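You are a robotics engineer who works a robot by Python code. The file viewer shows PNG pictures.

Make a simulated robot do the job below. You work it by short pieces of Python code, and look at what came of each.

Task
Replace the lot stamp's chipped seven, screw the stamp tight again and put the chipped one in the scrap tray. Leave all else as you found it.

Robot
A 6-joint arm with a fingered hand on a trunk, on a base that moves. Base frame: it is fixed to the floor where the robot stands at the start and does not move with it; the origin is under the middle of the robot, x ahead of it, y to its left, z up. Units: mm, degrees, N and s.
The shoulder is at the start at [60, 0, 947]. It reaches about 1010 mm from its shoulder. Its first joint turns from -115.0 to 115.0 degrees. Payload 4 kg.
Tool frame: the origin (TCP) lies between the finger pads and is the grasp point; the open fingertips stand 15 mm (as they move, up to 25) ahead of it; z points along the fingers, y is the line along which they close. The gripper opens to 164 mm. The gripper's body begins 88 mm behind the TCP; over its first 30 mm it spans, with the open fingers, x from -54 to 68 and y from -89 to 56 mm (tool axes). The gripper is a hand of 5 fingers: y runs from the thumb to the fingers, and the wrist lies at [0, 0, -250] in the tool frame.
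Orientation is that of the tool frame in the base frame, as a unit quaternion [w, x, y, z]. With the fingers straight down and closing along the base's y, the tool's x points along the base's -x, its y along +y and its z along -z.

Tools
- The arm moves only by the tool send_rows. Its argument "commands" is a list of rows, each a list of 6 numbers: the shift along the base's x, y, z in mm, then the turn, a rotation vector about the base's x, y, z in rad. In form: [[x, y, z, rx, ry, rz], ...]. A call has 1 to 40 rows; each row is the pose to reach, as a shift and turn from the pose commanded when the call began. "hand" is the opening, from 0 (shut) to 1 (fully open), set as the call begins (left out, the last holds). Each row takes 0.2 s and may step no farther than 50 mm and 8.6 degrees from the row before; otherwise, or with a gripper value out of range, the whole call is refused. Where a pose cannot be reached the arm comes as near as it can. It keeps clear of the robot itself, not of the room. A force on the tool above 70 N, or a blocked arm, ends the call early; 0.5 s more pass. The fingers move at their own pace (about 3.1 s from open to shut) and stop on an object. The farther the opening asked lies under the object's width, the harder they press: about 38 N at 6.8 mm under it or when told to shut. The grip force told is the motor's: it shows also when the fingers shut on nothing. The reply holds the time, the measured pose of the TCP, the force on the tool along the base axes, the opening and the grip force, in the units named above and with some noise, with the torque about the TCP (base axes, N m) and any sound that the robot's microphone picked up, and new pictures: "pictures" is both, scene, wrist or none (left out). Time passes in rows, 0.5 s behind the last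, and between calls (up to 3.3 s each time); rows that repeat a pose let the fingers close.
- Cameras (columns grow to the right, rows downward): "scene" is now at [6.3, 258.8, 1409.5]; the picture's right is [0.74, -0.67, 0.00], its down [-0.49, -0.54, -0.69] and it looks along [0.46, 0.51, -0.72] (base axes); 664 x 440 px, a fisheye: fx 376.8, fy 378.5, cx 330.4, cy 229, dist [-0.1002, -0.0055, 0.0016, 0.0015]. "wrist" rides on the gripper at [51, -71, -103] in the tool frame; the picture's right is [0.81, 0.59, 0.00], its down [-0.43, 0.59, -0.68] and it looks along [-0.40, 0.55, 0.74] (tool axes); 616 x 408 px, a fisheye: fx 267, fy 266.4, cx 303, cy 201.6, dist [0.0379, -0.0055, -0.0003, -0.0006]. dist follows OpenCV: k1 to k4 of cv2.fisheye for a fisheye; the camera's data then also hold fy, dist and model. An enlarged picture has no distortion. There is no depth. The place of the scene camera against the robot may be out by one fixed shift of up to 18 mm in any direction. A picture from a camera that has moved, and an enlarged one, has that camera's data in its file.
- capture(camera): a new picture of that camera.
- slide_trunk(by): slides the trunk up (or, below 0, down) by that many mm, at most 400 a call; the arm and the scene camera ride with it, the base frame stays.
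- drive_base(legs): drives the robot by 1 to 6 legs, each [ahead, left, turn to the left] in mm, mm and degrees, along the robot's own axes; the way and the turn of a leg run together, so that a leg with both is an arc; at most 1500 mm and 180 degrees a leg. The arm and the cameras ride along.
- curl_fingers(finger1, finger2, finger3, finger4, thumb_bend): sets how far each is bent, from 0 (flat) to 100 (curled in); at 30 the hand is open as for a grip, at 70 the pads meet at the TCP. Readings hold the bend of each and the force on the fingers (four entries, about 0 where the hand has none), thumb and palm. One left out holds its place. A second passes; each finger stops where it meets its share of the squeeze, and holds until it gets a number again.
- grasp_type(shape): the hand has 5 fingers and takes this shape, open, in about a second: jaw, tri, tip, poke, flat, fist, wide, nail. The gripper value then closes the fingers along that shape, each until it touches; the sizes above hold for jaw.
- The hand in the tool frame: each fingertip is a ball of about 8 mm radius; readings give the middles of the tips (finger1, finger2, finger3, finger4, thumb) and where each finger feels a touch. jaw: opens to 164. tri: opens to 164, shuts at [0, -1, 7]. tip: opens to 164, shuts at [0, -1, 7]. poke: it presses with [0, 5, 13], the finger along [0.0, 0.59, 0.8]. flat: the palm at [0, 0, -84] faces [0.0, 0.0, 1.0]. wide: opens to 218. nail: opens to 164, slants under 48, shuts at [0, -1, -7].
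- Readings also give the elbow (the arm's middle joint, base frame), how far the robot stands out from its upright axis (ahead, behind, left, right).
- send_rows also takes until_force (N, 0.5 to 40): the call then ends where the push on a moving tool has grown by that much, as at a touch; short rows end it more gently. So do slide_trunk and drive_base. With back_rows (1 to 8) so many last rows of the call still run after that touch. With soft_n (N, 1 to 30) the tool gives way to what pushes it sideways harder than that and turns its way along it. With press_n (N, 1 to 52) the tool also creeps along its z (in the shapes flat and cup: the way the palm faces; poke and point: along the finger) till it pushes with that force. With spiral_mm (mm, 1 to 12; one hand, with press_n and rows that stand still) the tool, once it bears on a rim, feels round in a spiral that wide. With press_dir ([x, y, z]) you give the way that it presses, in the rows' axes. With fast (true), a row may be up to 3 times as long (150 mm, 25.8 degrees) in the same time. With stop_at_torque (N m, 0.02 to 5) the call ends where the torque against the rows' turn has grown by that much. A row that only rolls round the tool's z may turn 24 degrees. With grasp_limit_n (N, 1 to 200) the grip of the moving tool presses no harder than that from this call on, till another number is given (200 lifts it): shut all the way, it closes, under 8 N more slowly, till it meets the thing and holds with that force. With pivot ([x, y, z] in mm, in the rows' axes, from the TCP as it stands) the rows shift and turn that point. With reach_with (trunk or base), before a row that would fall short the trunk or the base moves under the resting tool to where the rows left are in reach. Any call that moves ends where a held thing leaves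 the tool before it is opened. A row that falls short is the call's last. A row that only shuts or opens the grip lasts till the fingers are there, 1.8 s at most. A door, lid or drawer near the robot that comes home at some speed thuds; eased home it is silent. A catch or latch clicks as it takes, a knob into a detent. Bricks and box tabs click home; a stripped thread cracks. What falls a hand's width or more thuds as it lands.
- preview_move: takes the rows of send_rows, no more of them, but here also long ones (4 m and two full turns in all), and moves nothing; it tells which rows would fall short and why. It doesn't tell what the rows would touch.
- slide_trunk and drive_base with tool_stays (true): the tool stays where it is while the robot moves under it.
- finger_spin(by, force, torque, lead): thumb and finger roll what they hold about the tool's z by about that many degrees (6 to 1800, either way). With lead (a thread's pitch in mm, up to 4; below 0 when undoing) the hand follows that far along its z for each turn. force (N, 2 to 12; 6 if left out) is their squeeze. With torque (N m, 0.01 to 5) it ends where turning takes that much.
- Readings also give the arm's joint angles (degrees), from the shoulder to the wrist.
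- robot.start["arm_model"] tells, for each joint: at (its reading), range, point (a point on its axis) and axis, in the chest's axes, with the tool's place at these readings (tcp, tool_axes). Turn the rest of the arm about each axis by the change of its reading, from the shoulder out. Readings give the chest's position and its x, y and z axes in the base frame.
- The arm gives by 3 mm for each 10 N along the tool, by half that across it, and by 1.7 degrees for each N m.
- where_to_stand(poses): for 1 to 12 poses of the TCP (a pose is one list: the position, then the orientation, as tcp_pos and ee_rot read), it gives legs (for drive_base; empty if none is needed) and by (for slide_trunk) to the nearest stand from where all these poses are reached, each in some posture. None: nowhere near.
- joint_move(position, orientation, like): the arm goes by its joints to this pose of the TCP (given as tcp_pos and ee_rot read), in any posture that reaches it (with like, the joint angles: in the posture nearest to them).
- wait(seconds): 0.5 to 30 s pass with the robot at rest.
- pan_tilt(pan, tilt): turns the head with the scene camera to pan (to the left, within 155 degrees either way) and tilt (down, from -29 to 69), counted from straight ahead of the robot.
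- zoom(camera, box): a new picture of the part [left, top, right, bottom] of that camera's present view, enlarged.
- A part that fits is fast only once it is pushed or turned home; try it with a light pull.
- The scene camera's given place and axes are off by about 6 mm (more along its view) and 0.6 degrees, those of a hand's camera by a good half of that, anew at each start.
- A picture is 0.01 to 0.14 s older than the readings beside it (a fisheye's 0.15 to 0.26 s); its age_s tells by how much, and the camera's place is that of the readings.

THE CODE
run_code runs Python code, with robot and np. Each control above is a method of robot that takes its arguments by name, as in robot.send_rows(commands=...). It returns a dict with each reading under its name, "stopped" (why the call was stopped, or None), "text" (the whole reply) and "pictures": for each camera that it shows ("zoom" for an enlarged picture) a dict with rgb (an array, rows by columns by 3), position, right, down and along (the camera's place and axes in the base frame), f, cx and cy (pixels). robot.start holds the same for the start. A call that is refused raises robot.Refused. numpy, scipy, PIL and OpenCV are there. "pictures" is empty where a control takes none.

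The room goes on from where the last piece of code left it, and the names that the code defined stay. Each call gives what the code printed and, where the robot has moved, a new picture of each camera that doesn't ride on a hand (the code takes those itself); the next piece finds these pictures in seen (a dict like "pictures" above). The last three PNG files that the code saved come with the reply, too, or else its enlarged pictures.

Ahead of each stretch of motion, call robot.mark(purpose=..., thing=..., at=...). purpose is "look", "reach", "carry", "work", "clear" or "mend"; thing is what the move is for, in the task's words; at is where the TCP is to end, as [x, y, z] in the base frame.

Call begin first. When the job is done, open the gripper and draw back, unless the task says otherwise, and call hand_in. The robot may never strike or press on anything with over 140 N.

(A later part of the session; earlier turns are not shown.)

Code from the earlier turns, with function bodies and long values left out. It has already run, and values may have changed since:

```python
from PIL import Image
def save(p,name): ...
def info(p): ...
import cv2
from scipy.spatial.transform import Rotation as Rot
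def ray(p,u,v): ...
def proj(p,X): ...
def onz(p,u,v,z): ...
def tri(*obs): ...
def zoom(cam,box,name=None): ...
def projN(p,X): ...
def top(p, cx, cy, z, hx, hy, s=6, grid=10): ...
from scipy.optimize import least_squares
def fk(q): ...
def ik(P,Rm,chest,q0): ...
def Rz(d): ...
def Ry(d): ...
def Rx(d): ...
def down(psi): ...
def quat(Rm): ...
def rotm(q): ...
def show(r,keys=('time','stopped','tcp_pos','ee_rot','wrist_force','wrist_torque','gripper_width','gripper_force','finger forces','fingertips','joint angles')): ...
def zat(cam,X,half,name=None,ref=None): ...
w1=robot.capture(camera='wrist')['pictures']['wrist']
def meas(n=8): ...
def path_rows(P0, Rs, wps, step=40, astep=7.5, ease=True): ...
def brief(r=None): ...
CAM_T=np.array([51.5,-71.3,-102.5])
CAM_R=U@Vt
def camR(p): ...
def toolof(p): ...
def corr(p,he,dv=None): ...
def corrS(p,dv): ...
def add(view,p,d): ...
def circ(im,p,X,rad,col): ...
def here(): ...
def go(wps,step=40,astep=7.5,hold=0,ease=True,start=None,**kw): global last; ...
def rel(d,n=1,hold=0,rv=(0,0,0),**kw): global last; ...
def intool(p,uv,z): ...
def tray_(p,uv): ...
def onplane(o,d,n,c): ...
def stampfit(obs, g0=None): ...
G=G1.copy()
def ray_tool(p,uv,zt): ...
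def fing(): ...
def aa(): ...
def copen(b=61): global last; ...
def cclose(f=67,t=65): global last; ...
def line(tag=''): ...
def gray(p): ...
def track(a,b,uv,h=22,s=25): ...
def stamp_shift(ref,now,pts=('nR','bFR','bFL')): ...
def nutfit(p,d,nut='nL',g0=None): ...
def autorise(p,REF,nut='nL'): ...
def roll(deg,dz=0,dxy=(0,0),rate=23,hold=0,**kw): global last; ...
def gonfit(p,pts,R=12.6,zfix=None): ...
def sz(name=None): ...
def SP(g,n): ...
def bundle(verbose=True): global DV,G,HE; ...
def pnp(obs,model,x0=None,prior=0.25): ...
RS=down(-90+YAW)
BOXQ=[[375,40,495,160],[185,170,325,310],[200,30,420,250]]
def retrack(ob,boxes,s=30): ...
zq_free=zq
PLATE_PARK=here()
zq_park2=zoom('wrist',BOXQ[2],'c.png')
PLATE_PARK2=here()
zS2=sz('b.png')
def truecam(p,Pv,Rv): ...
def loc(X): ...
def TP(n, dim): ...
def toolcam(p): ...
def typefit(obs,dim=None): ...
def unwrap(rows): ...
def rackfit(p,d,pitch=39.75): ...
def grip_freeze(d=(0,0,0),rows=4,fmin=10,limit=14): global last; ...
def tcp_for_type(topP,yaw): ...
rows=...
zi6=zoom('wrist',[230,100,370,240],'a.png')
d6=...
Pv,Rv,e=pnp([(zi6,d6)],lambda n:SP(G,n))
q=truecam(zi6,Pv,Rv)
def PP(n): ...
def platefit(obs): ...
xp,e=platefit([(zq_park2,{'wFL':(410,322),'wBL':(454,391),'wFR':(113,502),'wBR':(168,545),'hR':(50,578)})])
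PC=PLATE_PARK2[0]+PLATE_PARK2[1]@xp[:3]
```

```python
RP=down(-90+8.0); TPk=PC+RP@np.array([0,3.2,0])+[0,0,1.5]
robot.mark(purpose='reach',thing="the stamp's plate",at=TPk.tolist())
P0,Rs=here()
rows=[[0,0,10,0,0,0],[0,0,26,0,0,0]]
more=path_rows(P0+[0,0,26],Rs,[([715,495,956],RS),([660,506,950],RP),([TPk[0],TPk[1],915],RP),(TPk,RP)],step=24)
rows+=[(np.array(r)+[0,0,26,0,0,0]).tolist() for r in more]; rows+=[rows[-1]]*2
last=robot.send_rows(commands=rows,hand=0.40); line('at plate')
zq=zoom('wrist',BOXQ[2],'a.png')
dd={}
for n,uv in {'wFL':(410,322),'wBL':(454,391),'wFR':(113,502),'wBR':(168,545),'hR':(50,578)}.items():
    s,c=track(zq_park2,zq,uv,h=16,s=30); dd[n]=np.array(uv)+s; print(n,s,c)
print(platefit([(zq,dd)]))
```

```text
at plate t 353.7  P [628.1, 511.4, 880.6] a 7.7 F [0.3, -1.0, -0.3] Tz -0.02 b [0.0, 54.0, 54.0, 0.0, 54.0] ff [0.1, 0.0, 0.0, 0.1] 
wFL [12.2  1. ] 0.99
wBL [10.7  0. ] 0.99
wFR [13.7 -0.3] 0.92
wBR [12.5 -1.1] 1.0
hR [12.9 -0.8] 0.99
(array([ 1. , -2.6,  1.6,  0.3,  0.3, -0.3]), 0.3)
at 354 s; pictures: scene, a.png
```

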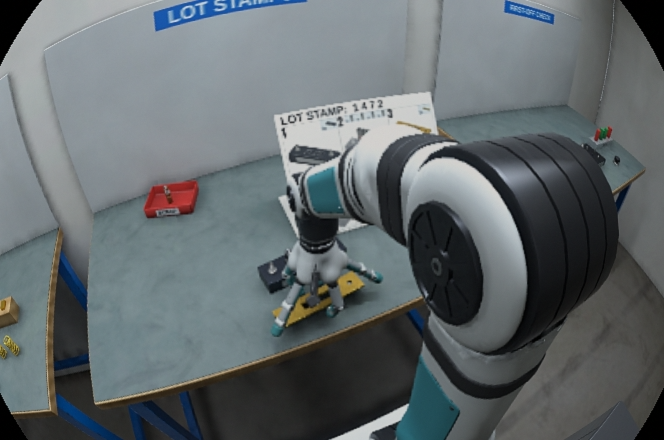

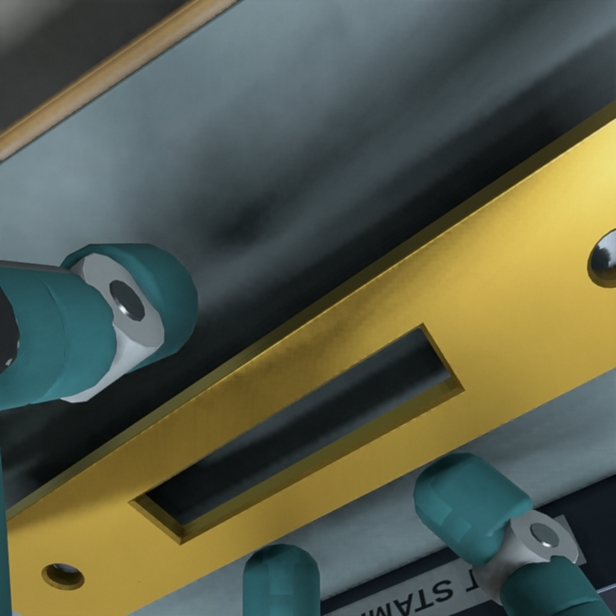

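```python
last=robot.send_rows(commands=[[0.5,0.3,0.6,0,0,0]]*8,hand=0.0,grasp_limit_n=26); line('close'); print(last['gripper_force'],last['finger forces'],last.get('touch'))
ok=last['gripper_force']>20 and last['finger forces'][4]>15
if ok:
    robot.mark(purpose='carry',thing="the stamp's plate",at=[735.7,502,901.5])
    rel([0,0,12],n=3,hold=2); line('lift')
    zq=zoom('wrist',BOXQ[2],'a.png'); dd={}
    for n,uv in {'wFL':(410,322),'wBL':(454,391),'wFR':(113,502),'wBR':(168,545)}.items():
        s,c=track(zq_park2,zq,uv,h=12,s=30); dd[n]=np.array(uv)+s; print(n,dd[n],c)
    print(platefit([(zq,dd)]))
```

```text
close t 356.7  P [629.3, 512.2, 880.4] a 7.7 F [-0.7, 0.1, -0.4] Tz 0.04 b [24.0, 61.0, 61.0, 23.0, 58.0] ff [15.0, 13.8, 1.6, 25.6] 
25.7 [1.9, 15.0, 13.8, 1.6, 25.6, 0.0] [[92.5, -25.9, 6.8], [15.0, 19.6, 6.2], [-15.1, 19.1, 4.5], [-92.2, -25.0, 4.9], [0.9, -25.3, 4.8]]
lift t 358.2 stopped in row 5: the held thing left the tool; the commanded pose is now the measured one P [628.4, 511.8, 894.9] a 7.7 F [-1.0, -0.6, -0.5] Tz -0.03 b [3.0, 65.0, 64.0, 3.0, 70.0] ff [0.0, 0.0, 0.0, 0.0] 
wFL [435.5 313.6] 0.68
wBL [464.8 406. ] 0.77
wFR [104.4 478.9] 0.75
wBR [190.3 545.5] 0.82
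(array([ 3. , -7.3, -3.7, -8.1,  5.6,  0.5]), 9.5)
at 358 s; pictures: scene, a.png
```

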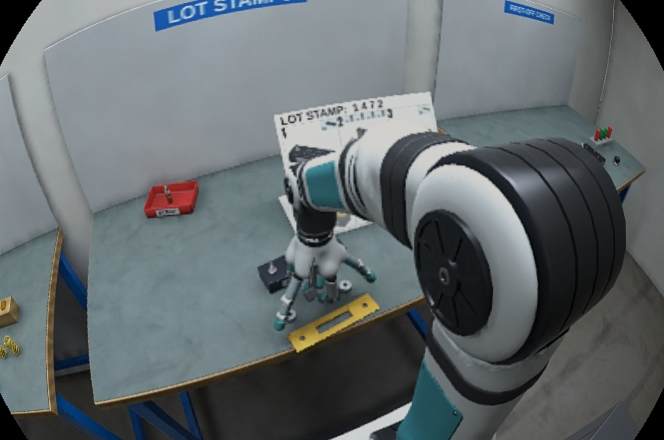

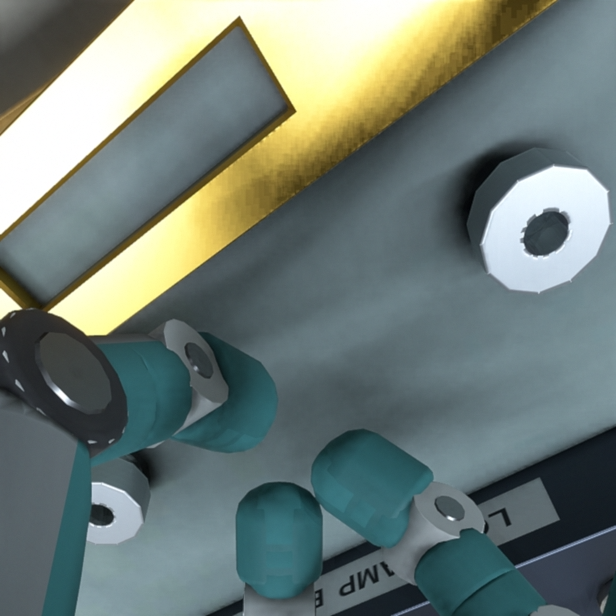

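```python
print(last['text'])
zm=zat('scene',[590,510,860],62,'a.png')
w=robot.capture(camera='wrist')['pictures']['wrist']; Image.fromarray(w['rgb']).resize((1232,816),Image.LANCZOS).save('b.png')
qm=corrS(zm,DV['s1']); Image.fromarray(top(qm,600,510,859,80,130,s=4.5)).save('c.png')
```

```text
time: 358.2
tcp_pos: [628.4, 511.8, 894.9]
ee_rot: [-0.001, 0.658, 0.753, 0.0]
wrist_force: [-1.0, -0.6, -0.5]
mean force: [0.57, -0.09, -0.57]
wrist_torque: [-0.01, 0.01, -0.03]
gripper_width: 14.8
gripper_force: 0.1
shape: tip
bend: [3.0, 65.0, 64.0, 3.0, 70.0]
finger forces: [0.1, 0.0, 0.0, 0.0, 0.0, 0.0]
fingertips: [[110.8, -36.1, -9.3], [10.6, 14.8, 7.1], [-10.9, 16.3, 6.8], [-111.3, -36.1, -9.6], [0.0, -20.3, 6.2]]
joint angles: [4.2, -0.4, 0.0, 126.7, 0.3, 53.9, -12.3]
elbow: [280.4, 538.0, 1352.5]
joints allow a turn about the tool's z of: [180.0, -160.0]
trunk travel left (down, up): [-529.0, 461.0]
robot x, y, heading: [184.8, 542.4, -0.1]
stands out: [505.0, 342.0, 320.0, 319.0]
chest position: [184.9, 540.8, 1000.4]
chest axes: [[1.0, -0.0032, -0.0007], [0.0032, 1.0, -0.0008], [0.0007, 0.0008, 1.0]]
head pan, tilt: [-25.0, 43.0]
stopped in row 5: the held thing left the tool; the commanded pose is now the measured one
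at 359 s; pictures: a.png, b.png, c.png
```

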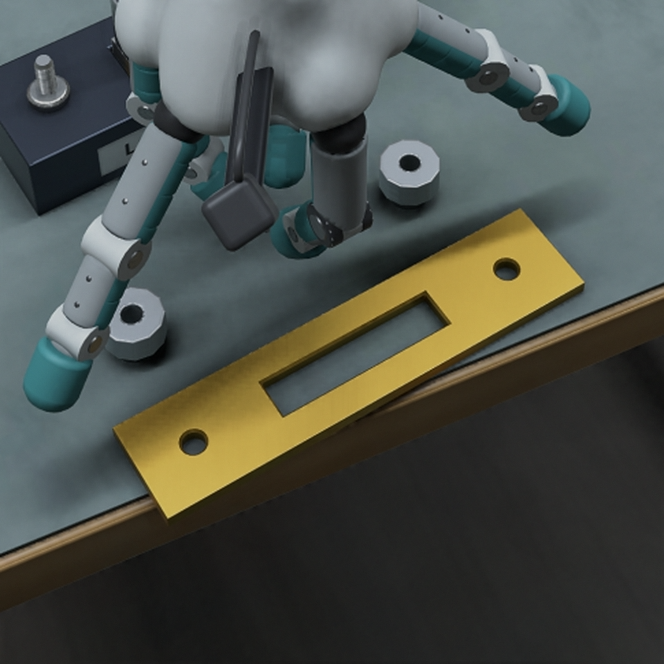

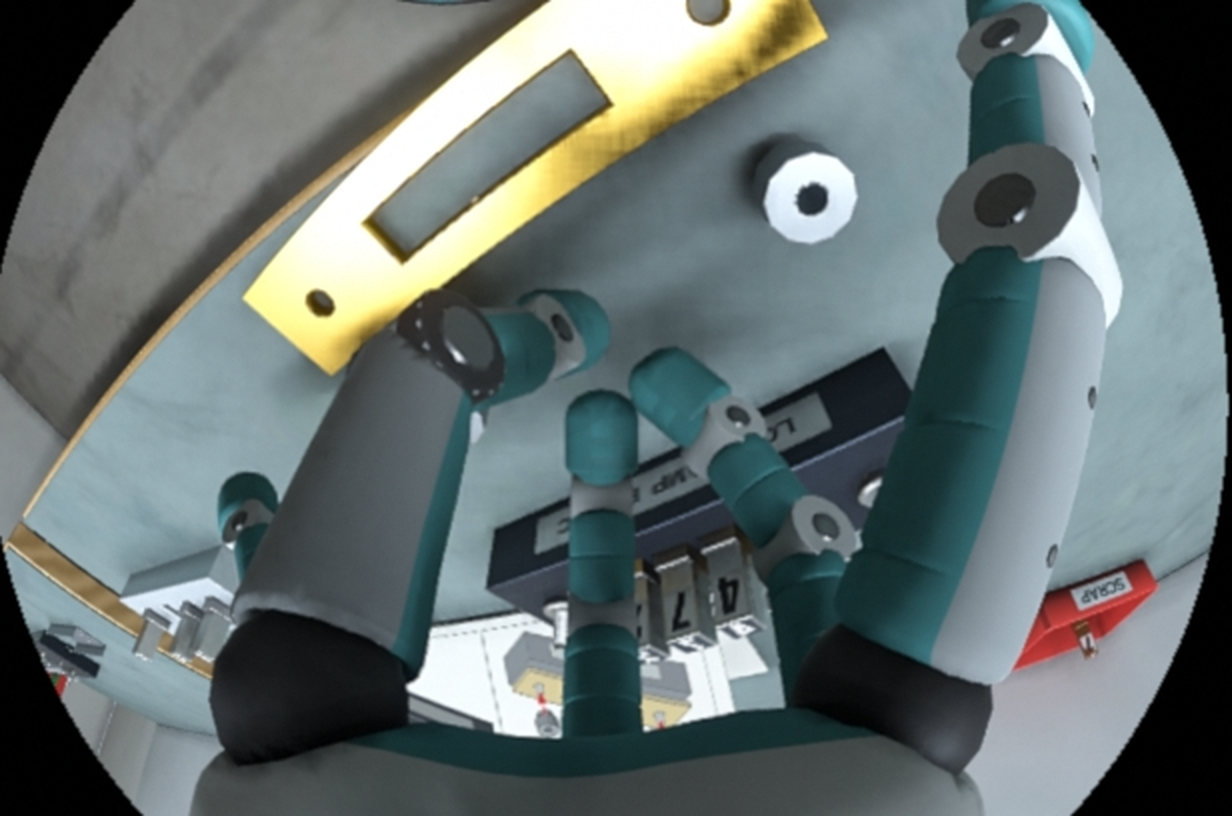

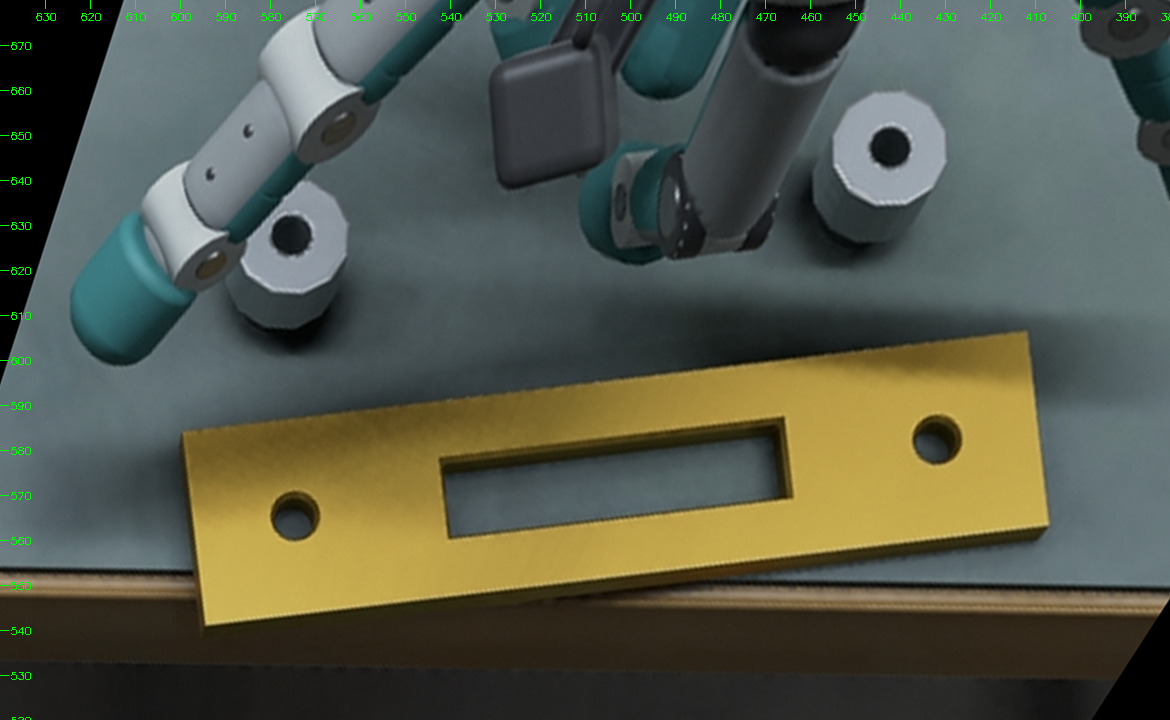

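```python
a=zoom('wrist',[170,10,320,160]); b=zoom('wrist',[130,95,220,185])
Image.fromarray(np.hstack([a['rgb'],b['rgb']])).save('a.png')
Image.fromarray(np.hstack([zq_free['rgb'],zq_park2['rgb']])).save('b.png')
c=zat('scene',[574,503,859],22); 
Image.fromarray(np.hstack([c['rgb'],cv2.resize(zS2['rgb'][400:664,270:534],(664,664),interpolation=cv2.INTER_CUBIC)])).save('c.png')
```

```text
at 359 s; pictures: a.png, b.png, c.png
```

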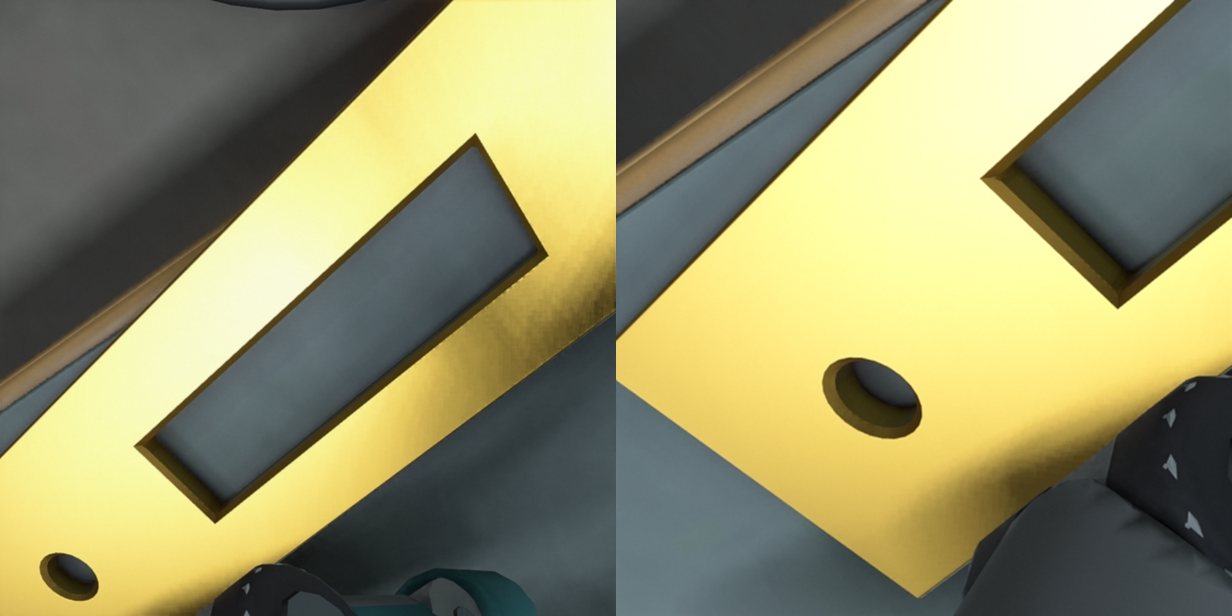

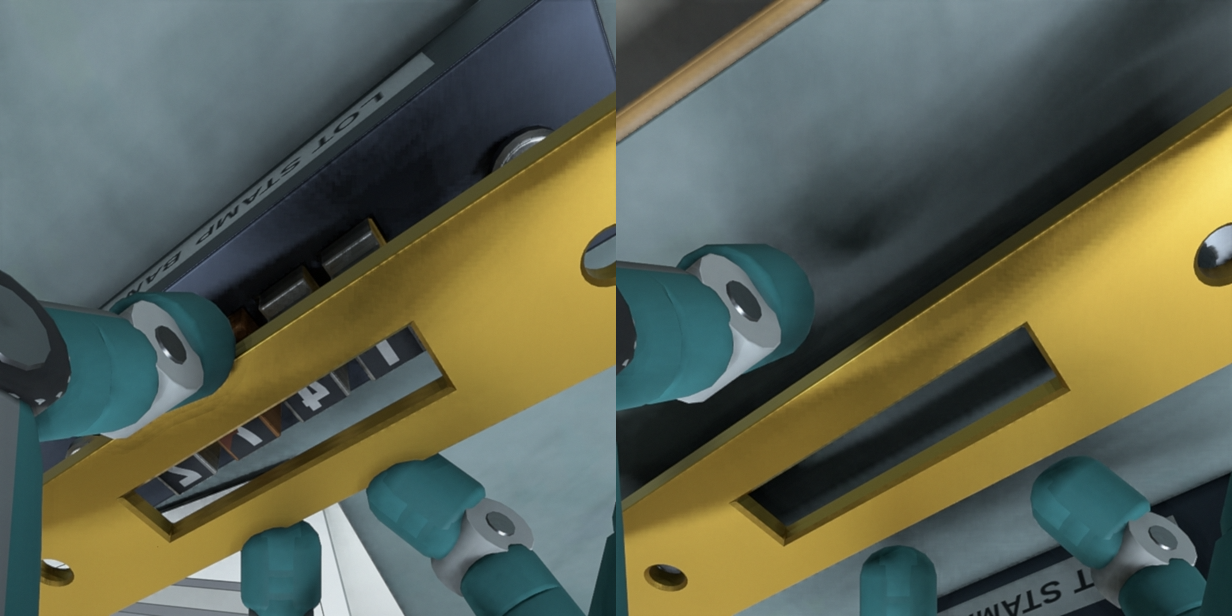

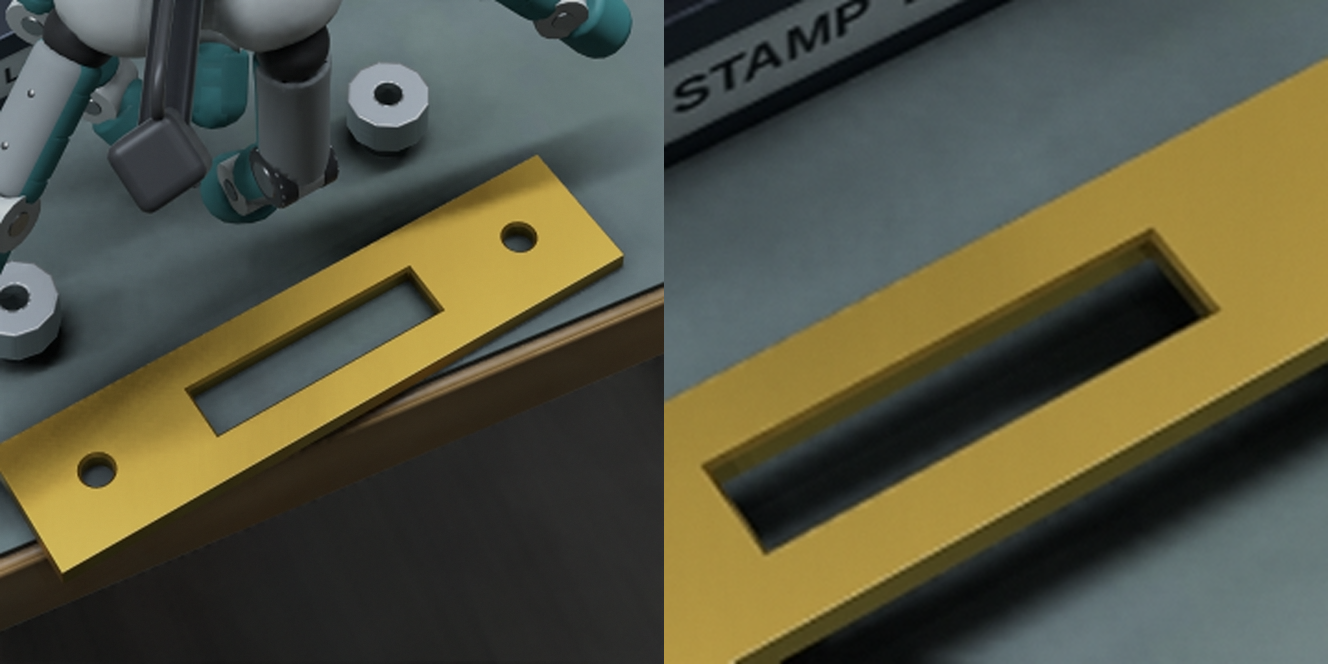

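```python
PC=np.array([574,503.2,859.3]); RP=down(-90+6.9)
robot.mark(purpose='mend',thing="the stamp's plate",at=[577,503.5,900])
go([([612,509,912],RP),([580,503.8,915],RP)],step=18,hand=0.5); line('hover')
last=robot.grasp_type(shape='nail'); line('nail'); print(last['fingertips'])
go([([577,503.5,895],RP)],step=2.2,hold=2,hand=60/164); line('narrow'); print(last['gripper_width'],last['fingertips'])
w=robot.capture(camera='wrist')['pictures']['wrist']; Image.fromarray(w['rgb']).resize((1232,816),Image.LANCZOS).save('b.png')
zn=zoom('wrist',[200,50,420,270],'a.png'); zm=zat('scene',[580,505,880],45,'c.png')
```

```text
hover t 360.2  P [580.1, 504.4, 915.7] a 6.7 F [0.4, -0.1, 1.2] Tz -0.03 b [0.0, 51.0, 50.0, 0.0, 50.0] ff [0.1, 0.1, 0.1, 0.0] 
nail t 361.1  P [579.8, 504.2, 915.3] a 6.7 F [-0.8, -0.3, 0.4] Tz -0.02 b [0.0, 31.0, 30.0, 0.0, 32.0] ff [0.0, 0.0, 0.0, 0.0] 
[[112.0, -36.7, -10.3], [51.6, 72.5, 7.1], [-51.8, 72.3, 6.8], [-112.3, -37.2, -11.1], [0.5, -90.2, 7.0]]
narrow t 364.1  P [577.0, 504.4, 894.2] a 7.1 F [-0.8, -0.1, -0.9] Tz 0.03 b [5.0, 57.0, 57.0, 5.0, 49.0] ff [0.0, 0.0, 0.1, 0.1] 
59.4 [[109.3, -35.2, -7.5], [22.0, 31.1, 0.0], [-22.2, 30.0, -0.6], [-109.0, -34.7, -8.2], [0.4, -38.1, -0.8]]
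at 364 s; pictures: scene, b.png, a.png, c.png
```

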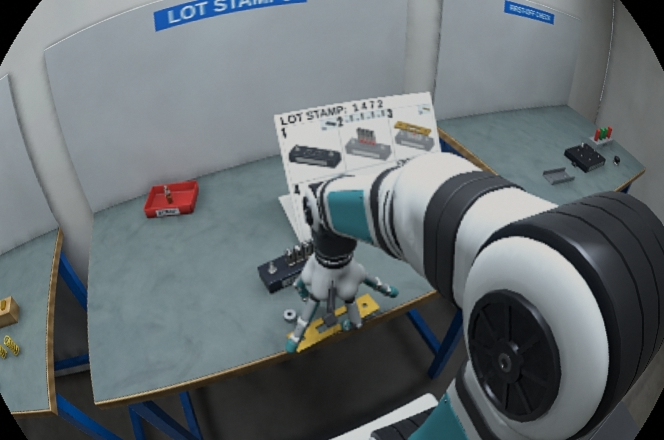

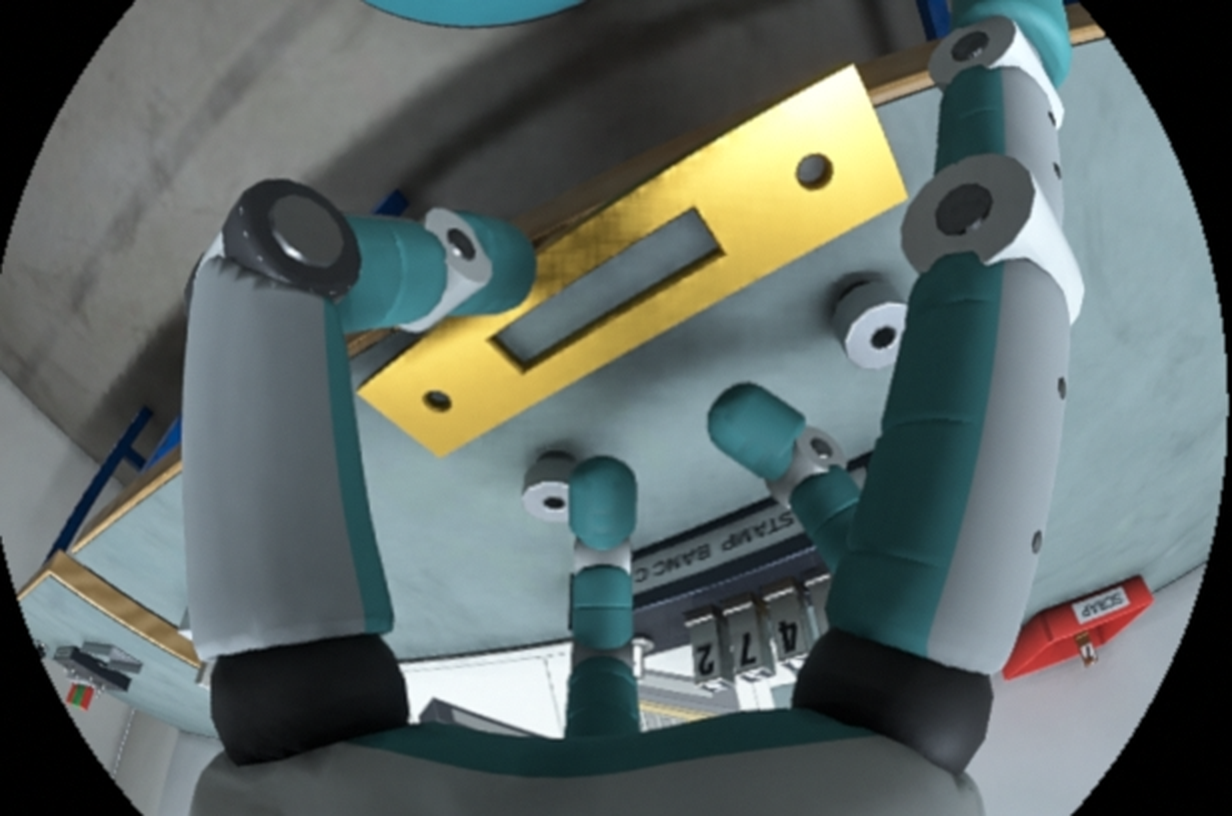

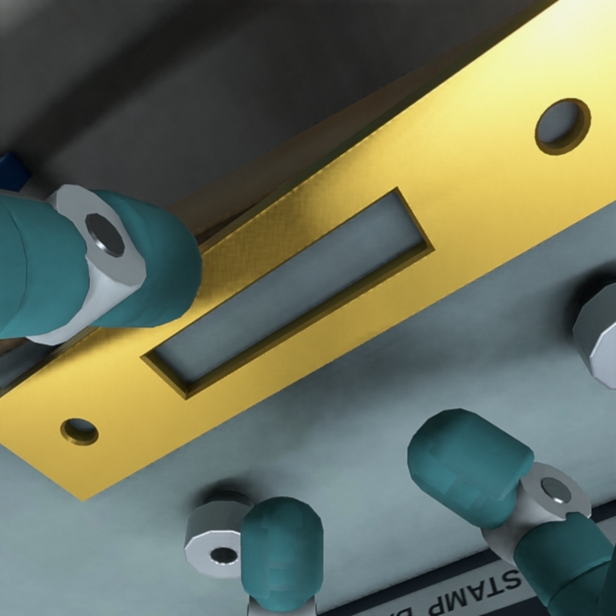

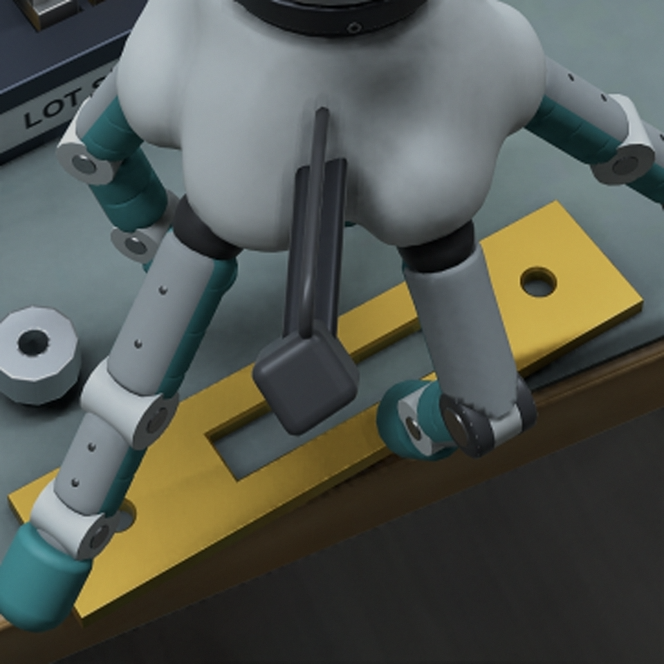

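```python
REFN=(zn,{'wFL':(398,186),'wBL':(435,250),'wFR':(140,357),'wBR':(187,399),'hL':(563,126),'hR':(79,431),'pBR':(84,500)})
def platefit(obs,z0=2):
    def res(x):
        Rr=Rot.from_rotvec(np.radians(x[3:6])).as_matrix()
        return np.r_[np.concatenate([proj(toolcam(p),x[:3]+Rr@PP(n))-np.array(uv) for p,d in obs for n,uv in d.items()]),x[3:5]*0.5]
    s=least_squares(res,np.r_[0,-3,z0,0,0,0]); return s.x,round(float(np.sqrt(np.mean(s.fun**2))),1)
xp,e=platefit([REFN],30); P,Rm=here(); print(xp,e,P+Rm@xp[:3])
d=Rm@np.array([xp[0],xp[1]+3.7,0]); print(d)
robot.mark(purpose='mend',thing="the stamp's plate",at=[P[0]+d[0],P[1]+d[1],862])
rel([d[0],d[1],-24],n=3,hold=1); line('low')
rel([0,0,-13],n=10,until_force=2); line('touch'); print(last['fingertips'],last.get('touch'))
zn2=zoom('wrist',BOXQ[2],'a.png'); zm=zat('scene',[580,505,870],35,'c.png')
```

```text
[ 0.4 -3.5 35.1  1.6  0.3  0.1] 0.6 [572.8 504.  859.9]
[ 0.2  0.4 -0. ]
low t 365.1  P [576.6, 503.9, 871.6] a 7.1 F [-1.0, -0.8, 0.5] Tz 0.0 b [0.0, 57.0, 57.0, 0.0, 49.0] ff [0.0, 0.0, 0.0, 0.0] 
touch t 367.3  P [578.9, 502.4, 859.0] a 7.1 F [0.4, 0.5, 0.6] Tz -0.01 b [0.0, 57.0, 57.0, 0.0, 49.0] ff [1.2, 0.0, 0.1, 0.1] 
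[[111.8, -35.3, -9.9], [22.0, 31.1, 0.0], [-22.2, 30.0, -0.6], [-112.0, -36.0, -9.9], [0.4, -38.1, -0.8]] [None, [22.5, 27.9, 9.3], None, None, None]
at 367 s; pictures: scene, a.png, c.png
```

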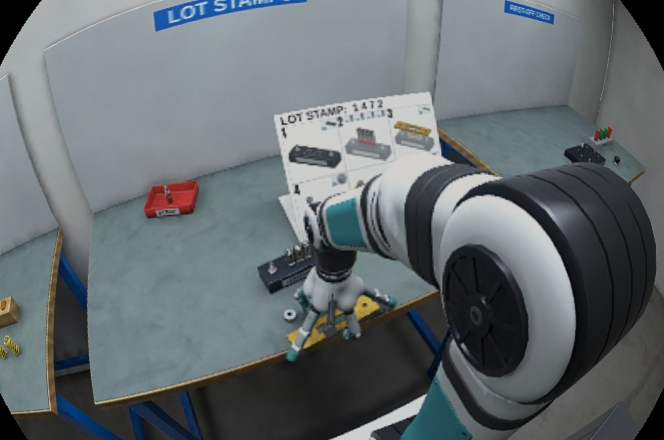

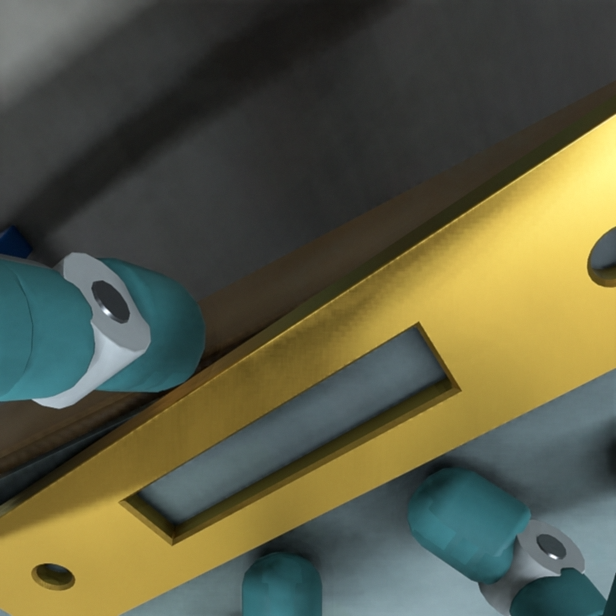

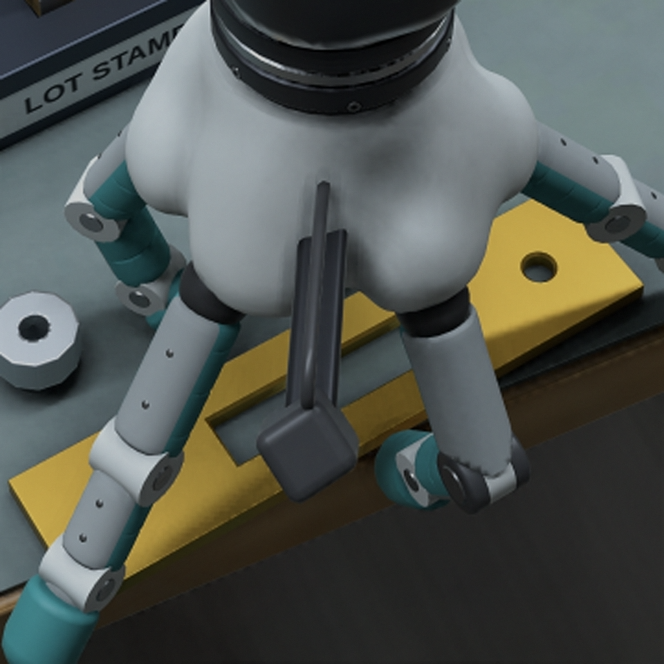

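```python
xp,e=platefit([(zn2,{'wFL':(419,322),'wBL':(461,390),'wFR':(120,501),'wBR':(174,545),'hR':(54,577)})]); print(xp,e,here()[0])
a=zoom('wrist',[330,185,410,265]); b=zoom('wrist',[262,205,342,285])
def ov(p,he):
    im=p['rgb'].copy(); q=dict(p); q['position']=CAM_T+he[:3]; q['right'],q['down'],q['along']=(Rot.from_rotvec(np.radians(he[3:])).as_matrix()@CAM_R).T
    return q
out=[]
for p in (a,b):
    im=p['rgb'].copy()
    for he,col in ((HE,(255,255,0)),(HE+[0,0,4.5,0,0,0],(255,0,0))):
        for t in last['fingertips'][1:3]: circ(im,ov(p,he),np.array(t),8,col)
    out.append(im)
Image.fromarray(np.hstack(out)).save('a.png')
out=[]
for p,tips in ((w1,[[113.6,-36.4,-10.8],[53.3,71.7,7.0],[-53.5,73.3,7.2],[-113.5,-36.3,-10.8],[-0.3,-90.0,6.9]]),):
    im=cv2.resize(p['rgb'],(1232,816),interpolation=cv2.INTER_CUBIC)
    for he,col in ((HE,(255,255,0)),(HE+[0,0,4.5,0,0,0],(255,0,0))):
        q=ov(p,he)
        for t in tips:
            t=np.array(t); v=t-q['position']; v/=np.linalg.norm(v); e1=np.cross(v,[0,0,1]); e1/=np.linalg.norm(e1); e2=np.cross(v,e1)
            pts=np.array([(proj(q,t+8*(np.cos(a_)*e1+np.sin(a_)*e2))+0.5)*2-0.5 for a_ in np.linspace(0,2*np.pi,40)])
            cv2.polylines(im,[np.round(pts).astype('i4')],True,col,1)
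    Image.fromarray(im).save('b.png')
zm=zat('scene',[545,500,860],14,'c.png')
```

```text
[ 0.6 -3.8  1.   0.3 -0.3  0.4] 0.2 [578.1 502.8 858.4]
at 367 s; pictures: a.png, b.png, c.png
```

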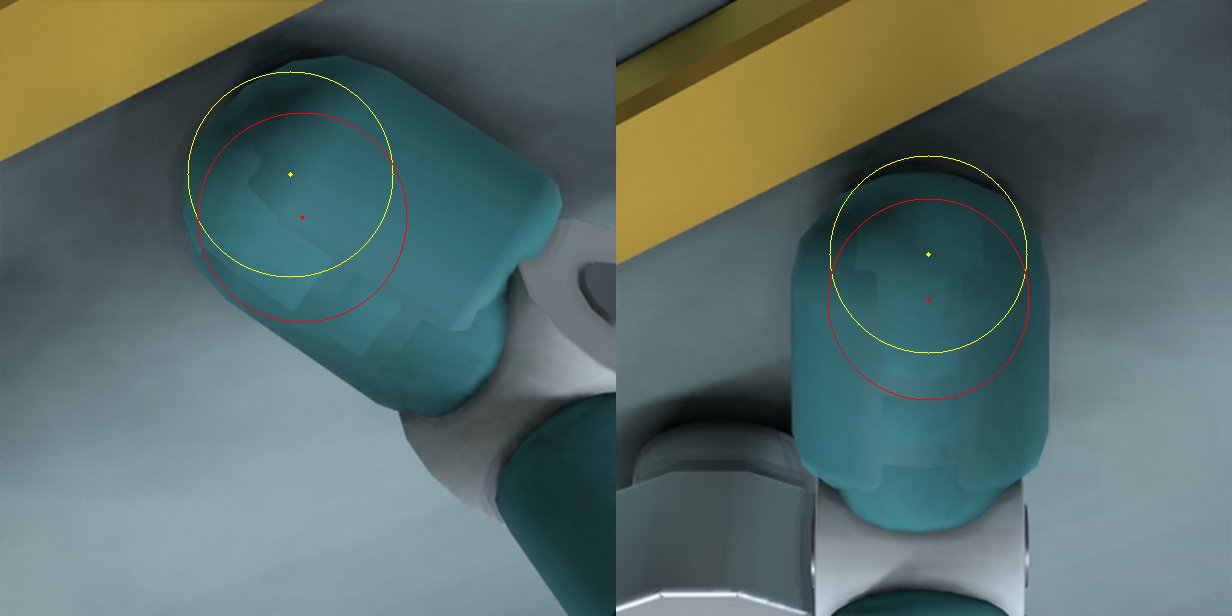

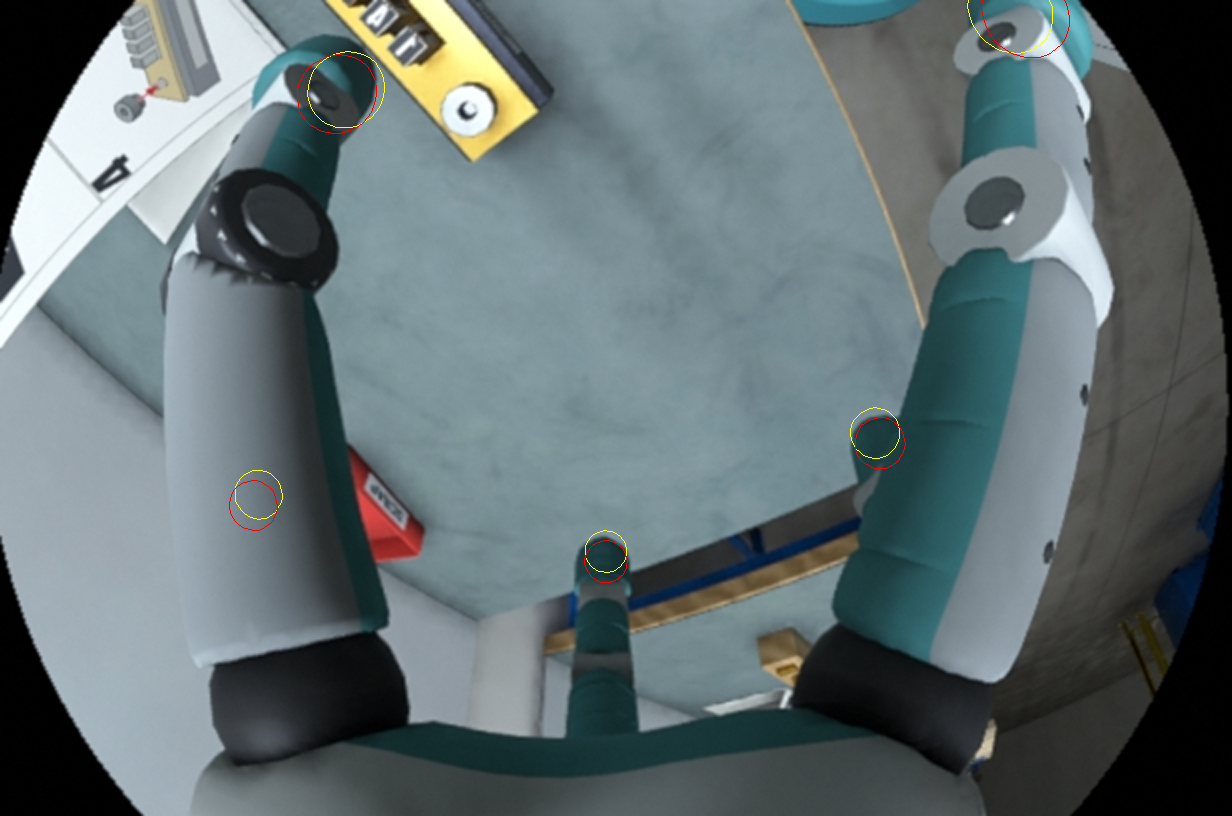

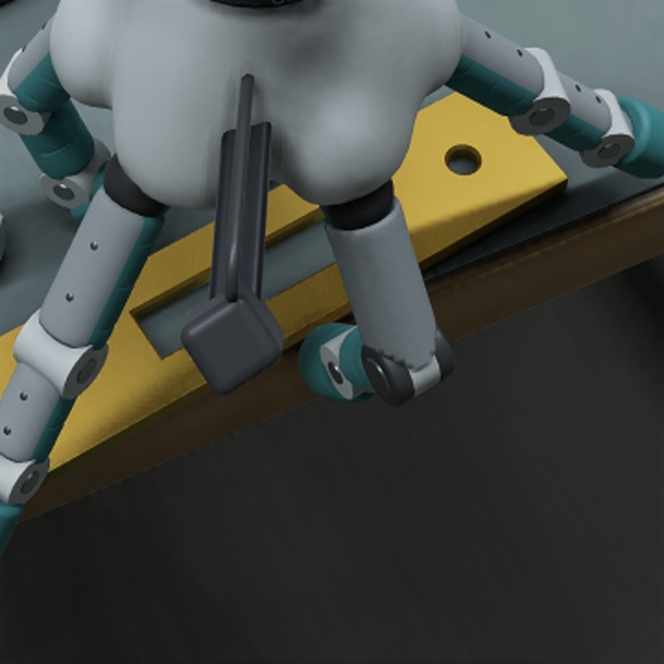

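```python
HE0=HE.copy()
last=robot.send_rows(commands=[[0,0,0,0,0,0],[0,0,-1,0,0,0],[0,0,-2.2,0,0,0],[0,0,-3.4,0,0,0]],hand=52/164,grasp_limit_n=8); line('narrow'); print(last['gripper_width'],last['fingertips'],last.get('touch'))
last=robot.send_rows(commands=[[0,0,0,0,0,0]]*5,press_n=3); line('press'); print(last.get('mean force'),last['fingertips'],last.get('touch'),last['finger forces'])
zn3=zoom('wrist',BOXQ[2],'a.png'); zm=zat('scene',[570,505,865],30,'c.png')
def plate_now(p,ref=(zn2,{'wFL':(419,322),'wBL':(461,390),'wFR':(120,501),'wBR':(174,545),'hR':(54,577)})):
    dd={}
    for n,uv in ref[1].items():
        s,c=track(ref[0],p,uv,h=14,s=36)
        if c>0.8: dd[n]=np.array(uv)+s
    return platefit([(p,dd)]),len(dd)
print(plate_now(zn3))
```

```text
narrow t 369.0  P [577.8, 504.1, 853.9] a 7.1 F [1.1, 0.1, -0.6] Tz -0.02 b [0.0, 61.0, 60.0, 0.0, 51.0] ff [0.0, 0.1, 0.0, 0.0] 
51.6 [[112.8, -37.6, -10.2], [18.5, 26.9, -5.8], [-20.1, 28.0, -5.1], [-113.3, -36.8, -10.7], [0.1, -33.4, -4.5]] None
press t 370.3  P [577.0, 503.4, 853.0] a 7.1 F [0.1, -0.4, 3.8] Tz 0.02 b [0.0, 61.0, 61.0, 0.0, 50.0] ff [0.7, 2.2, 0.1, 0.0] 
[0.71, -0.35, 1.57] [[112.8, -37.6, -10.2], [19.5, 26.8, -5.0], [-20.4, 28.0, -6.1], [-113.3, -36.8, -10.7], [0.1, -33.4, -4.5]] [None, [18.0, 22.4, 3.8], [-18.1, 24.2, 4.4], None, None] [0.0, 0.7, 2.2, 0.1, 0.0, 0.1]
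((array([ 0.4, -3.6, -5.9,  0.2, -0.3,  0.4]), 0.3), 5)
at 370 s; pictures: scene, a.png, c.png
```

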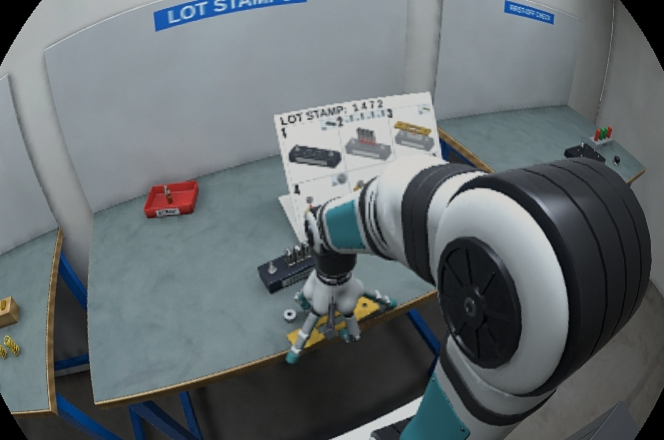

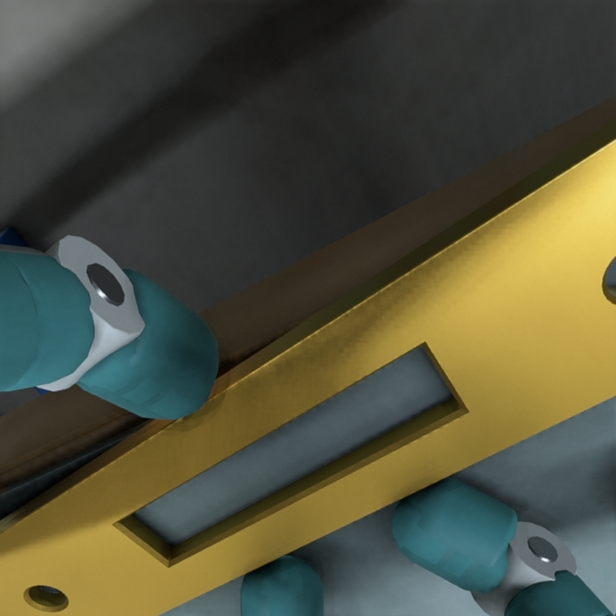

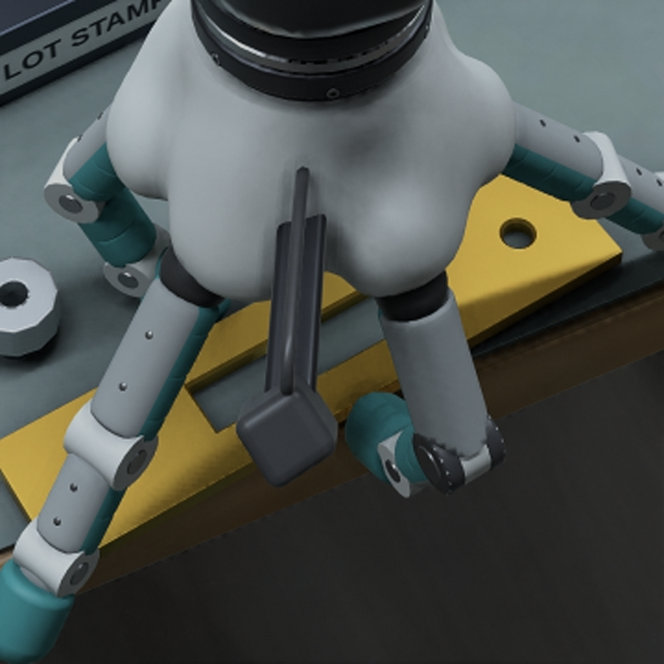

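```python
last=robot.send_rows(commands=[[0,0,0,0,0,0]]*7,hand=42/164,press_n=3,grasp_limit_n=8); line('close'); print(last.get('mean force'),last['gripper_width'],last['gripper_force'],last['finger forces'],last['fingertips'],last.get('touch'))
zn4=zoom('wrist',BOXQ[2],'a.png'); zm=zat('scene',[570,505,865],30,'c.png'); print(plate_now(zn4))
```

```text
close t 372.8  P [577.4, 502.4, 852.6] a 7.1 F [-1.0, -1.6, 2.6] Tz 0.04 b [22.0, 64.0, 64.0, 14.0, 52.0] ff [4.2, 3.2, 3.3, 6.2] 
[-0.34, -0.48, 3.22] 47.1 7.7 [1.4, 4.2, 3.2, 3.3, 6.2, 0.0] [[94.6, -31.8, 2.9], [16.7, 25.0, -7.3], [-18.4, 24.8, -8.6], [-104.0, -34.3, -3.3], [0.4, -31.5, -7.9]] [[91.6, -23.4, -5.1], [17.3, 19.2, -1.2], [-19.0, 18.2, -1.2], [-104.1, -34.6, 3.1], [-0.3, -25.6, -3.3]]
((array([ 0.4, -4.1, -7. , -0.2,  0.1,  1.4]), 0.3), 5)
at 373 s; pictures: scene, a.png, c.png
```

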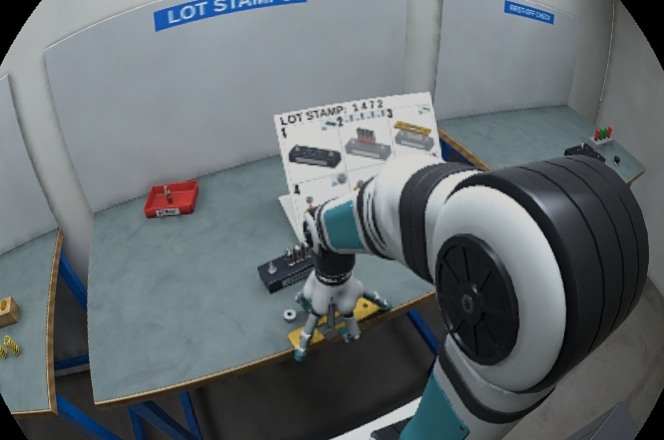

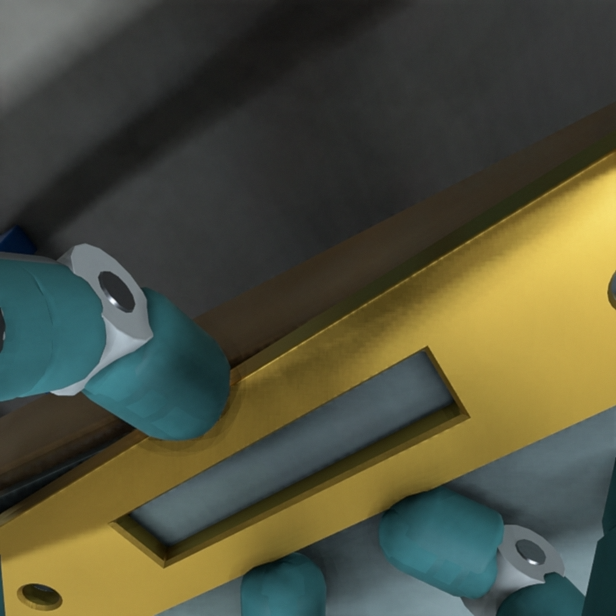

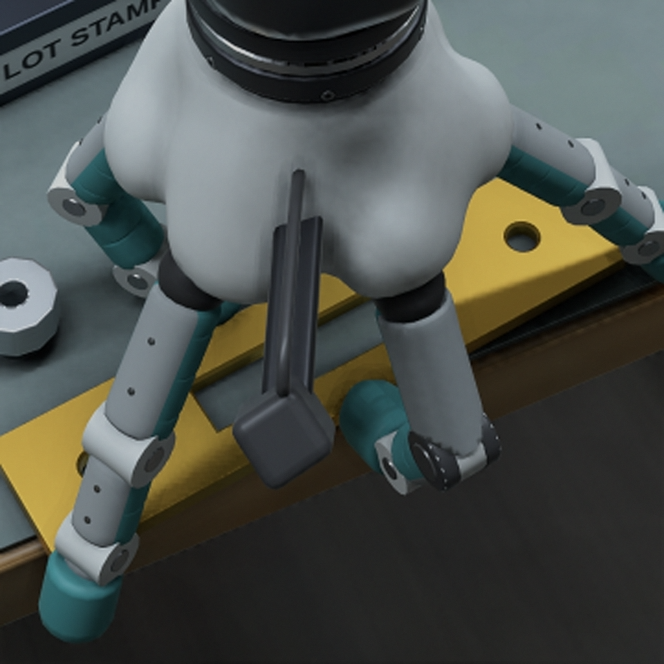

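```python
def dump(): print('   mean',last.get('mean force'),'w',last['gripper_width'],'g',last['gripper_force'],'ff',last['finger forces'],'\n   tips',last['fingertips'],'\n   touch',last.get('touch'))
last=robot.send_rows(commands=[[0,0,0,0,0,0]],hand=50.5/164); line('ease'); dump()
```

```text
ease t 373.5  P [577.0, 502.6, 852.3] a 7.1 F [-0.5, 0.5, 2.6] Tz 0.07 b [22.0, 63.0, 63.0, 13.0, 52.0] ff [0.2, 0.1, 1.9, 0.9] 
   mean [-0.94, -1.33, 3.25] w 47.9 g 0.1 ff [0.4, 0.2, 0.1, 1.9, 0.9, 0.1] 
   tips [[94.6, -31.8, 2.9], [17.3, 25.7, -7.1], [-17.8, 25.8, -7.9], [-105.4, -33.5, -3.2], [0.1, -32.1, -6.5]] 
   touch [[91.4, -22.8, -4.6], None, None, [-105.0, -34.9, 1.6], [0.6, -24.4, -4.1]]
at 374 s; pictures: scene
```

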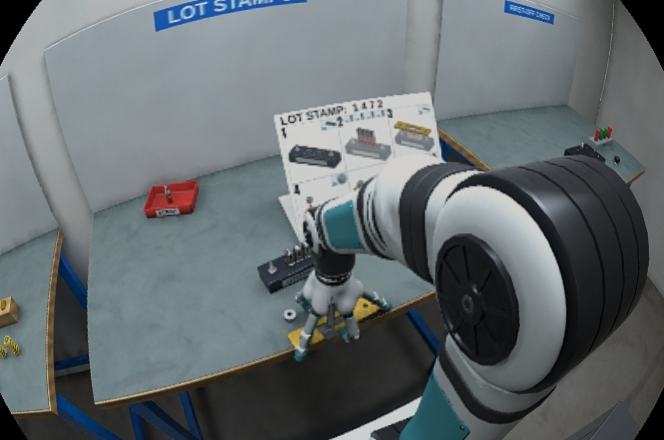

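```python
last=robot.curl_fingers(finger1=0,finger4=0); line('idle up'); dump()
last=robot.send_rows(commands=[[0,0,0,0,0,0]]*6,press_n=5); line('press'); dump()
zn4=zoom('wrist',BOXQ[2],'a.png'); zm=zat('scene',[570,505,865],30,'c.png'); print(plate_now(zn4))
```

```text
idle up t 374.8  P [577.0, 503.9, 849.9] a 7.1 F [-0.6, -0.1, -0.1] Tz 0.01 b [9.0, 63.0, 63.0, 8.0, 52.0] ff [0.4, 0.0, 0.0, 0.5] 
   mean [-0.31, 0.09, 1.18] w 94.1 g 0.3 ff [0.1, 0.4, 0.0, 0.0, 0.5, 0.1] 
   tips [[108.7, -35.9, -8.2], [17.4, 25.9, -7.6], [-19.1, 26.4, -7.9], [-110.2, -35.8, -8.9], [-0.6, -33.4, -6.5]] 
   touch [None, [17.4, 19.2, -2.1], None, None, [0.1, -24.8, -6.0]]
press t 376.2  P [577.9, 502.8, 850.1] a 7.1 F [-1.2, 1.3, 5.2] Tz 0.03 b [0.0, 63.0, 63.0, 8.0, 52.0] ff [2.3, 2.0, 0.1, 0.8] 
   mean [-0.53, -0.06, 3.55] w 97.6 g 2.6 ff [0.1, 2.3, 2.0, 0.1, 0.8, 0.0] 
   tips [[112.0, -37.9, -10.9], [17.4, 25.9, -7.6], [-19.1, 26.4, -7.9], [-111.5, -35.1, -8.2], [-0.6, -33.4, -6.5]] 
   touch [None, [19.0, 20.0, -0.2], [-16.8, 21.8, -0.5], None, [0.3, -25.9, -5.8]]
((array([ 0.2, -4.4, -8.9,  0.2, -0.5,  1.4]), 0.3), 4)
at 376 s; pictures: scene, a.png, c.png
```

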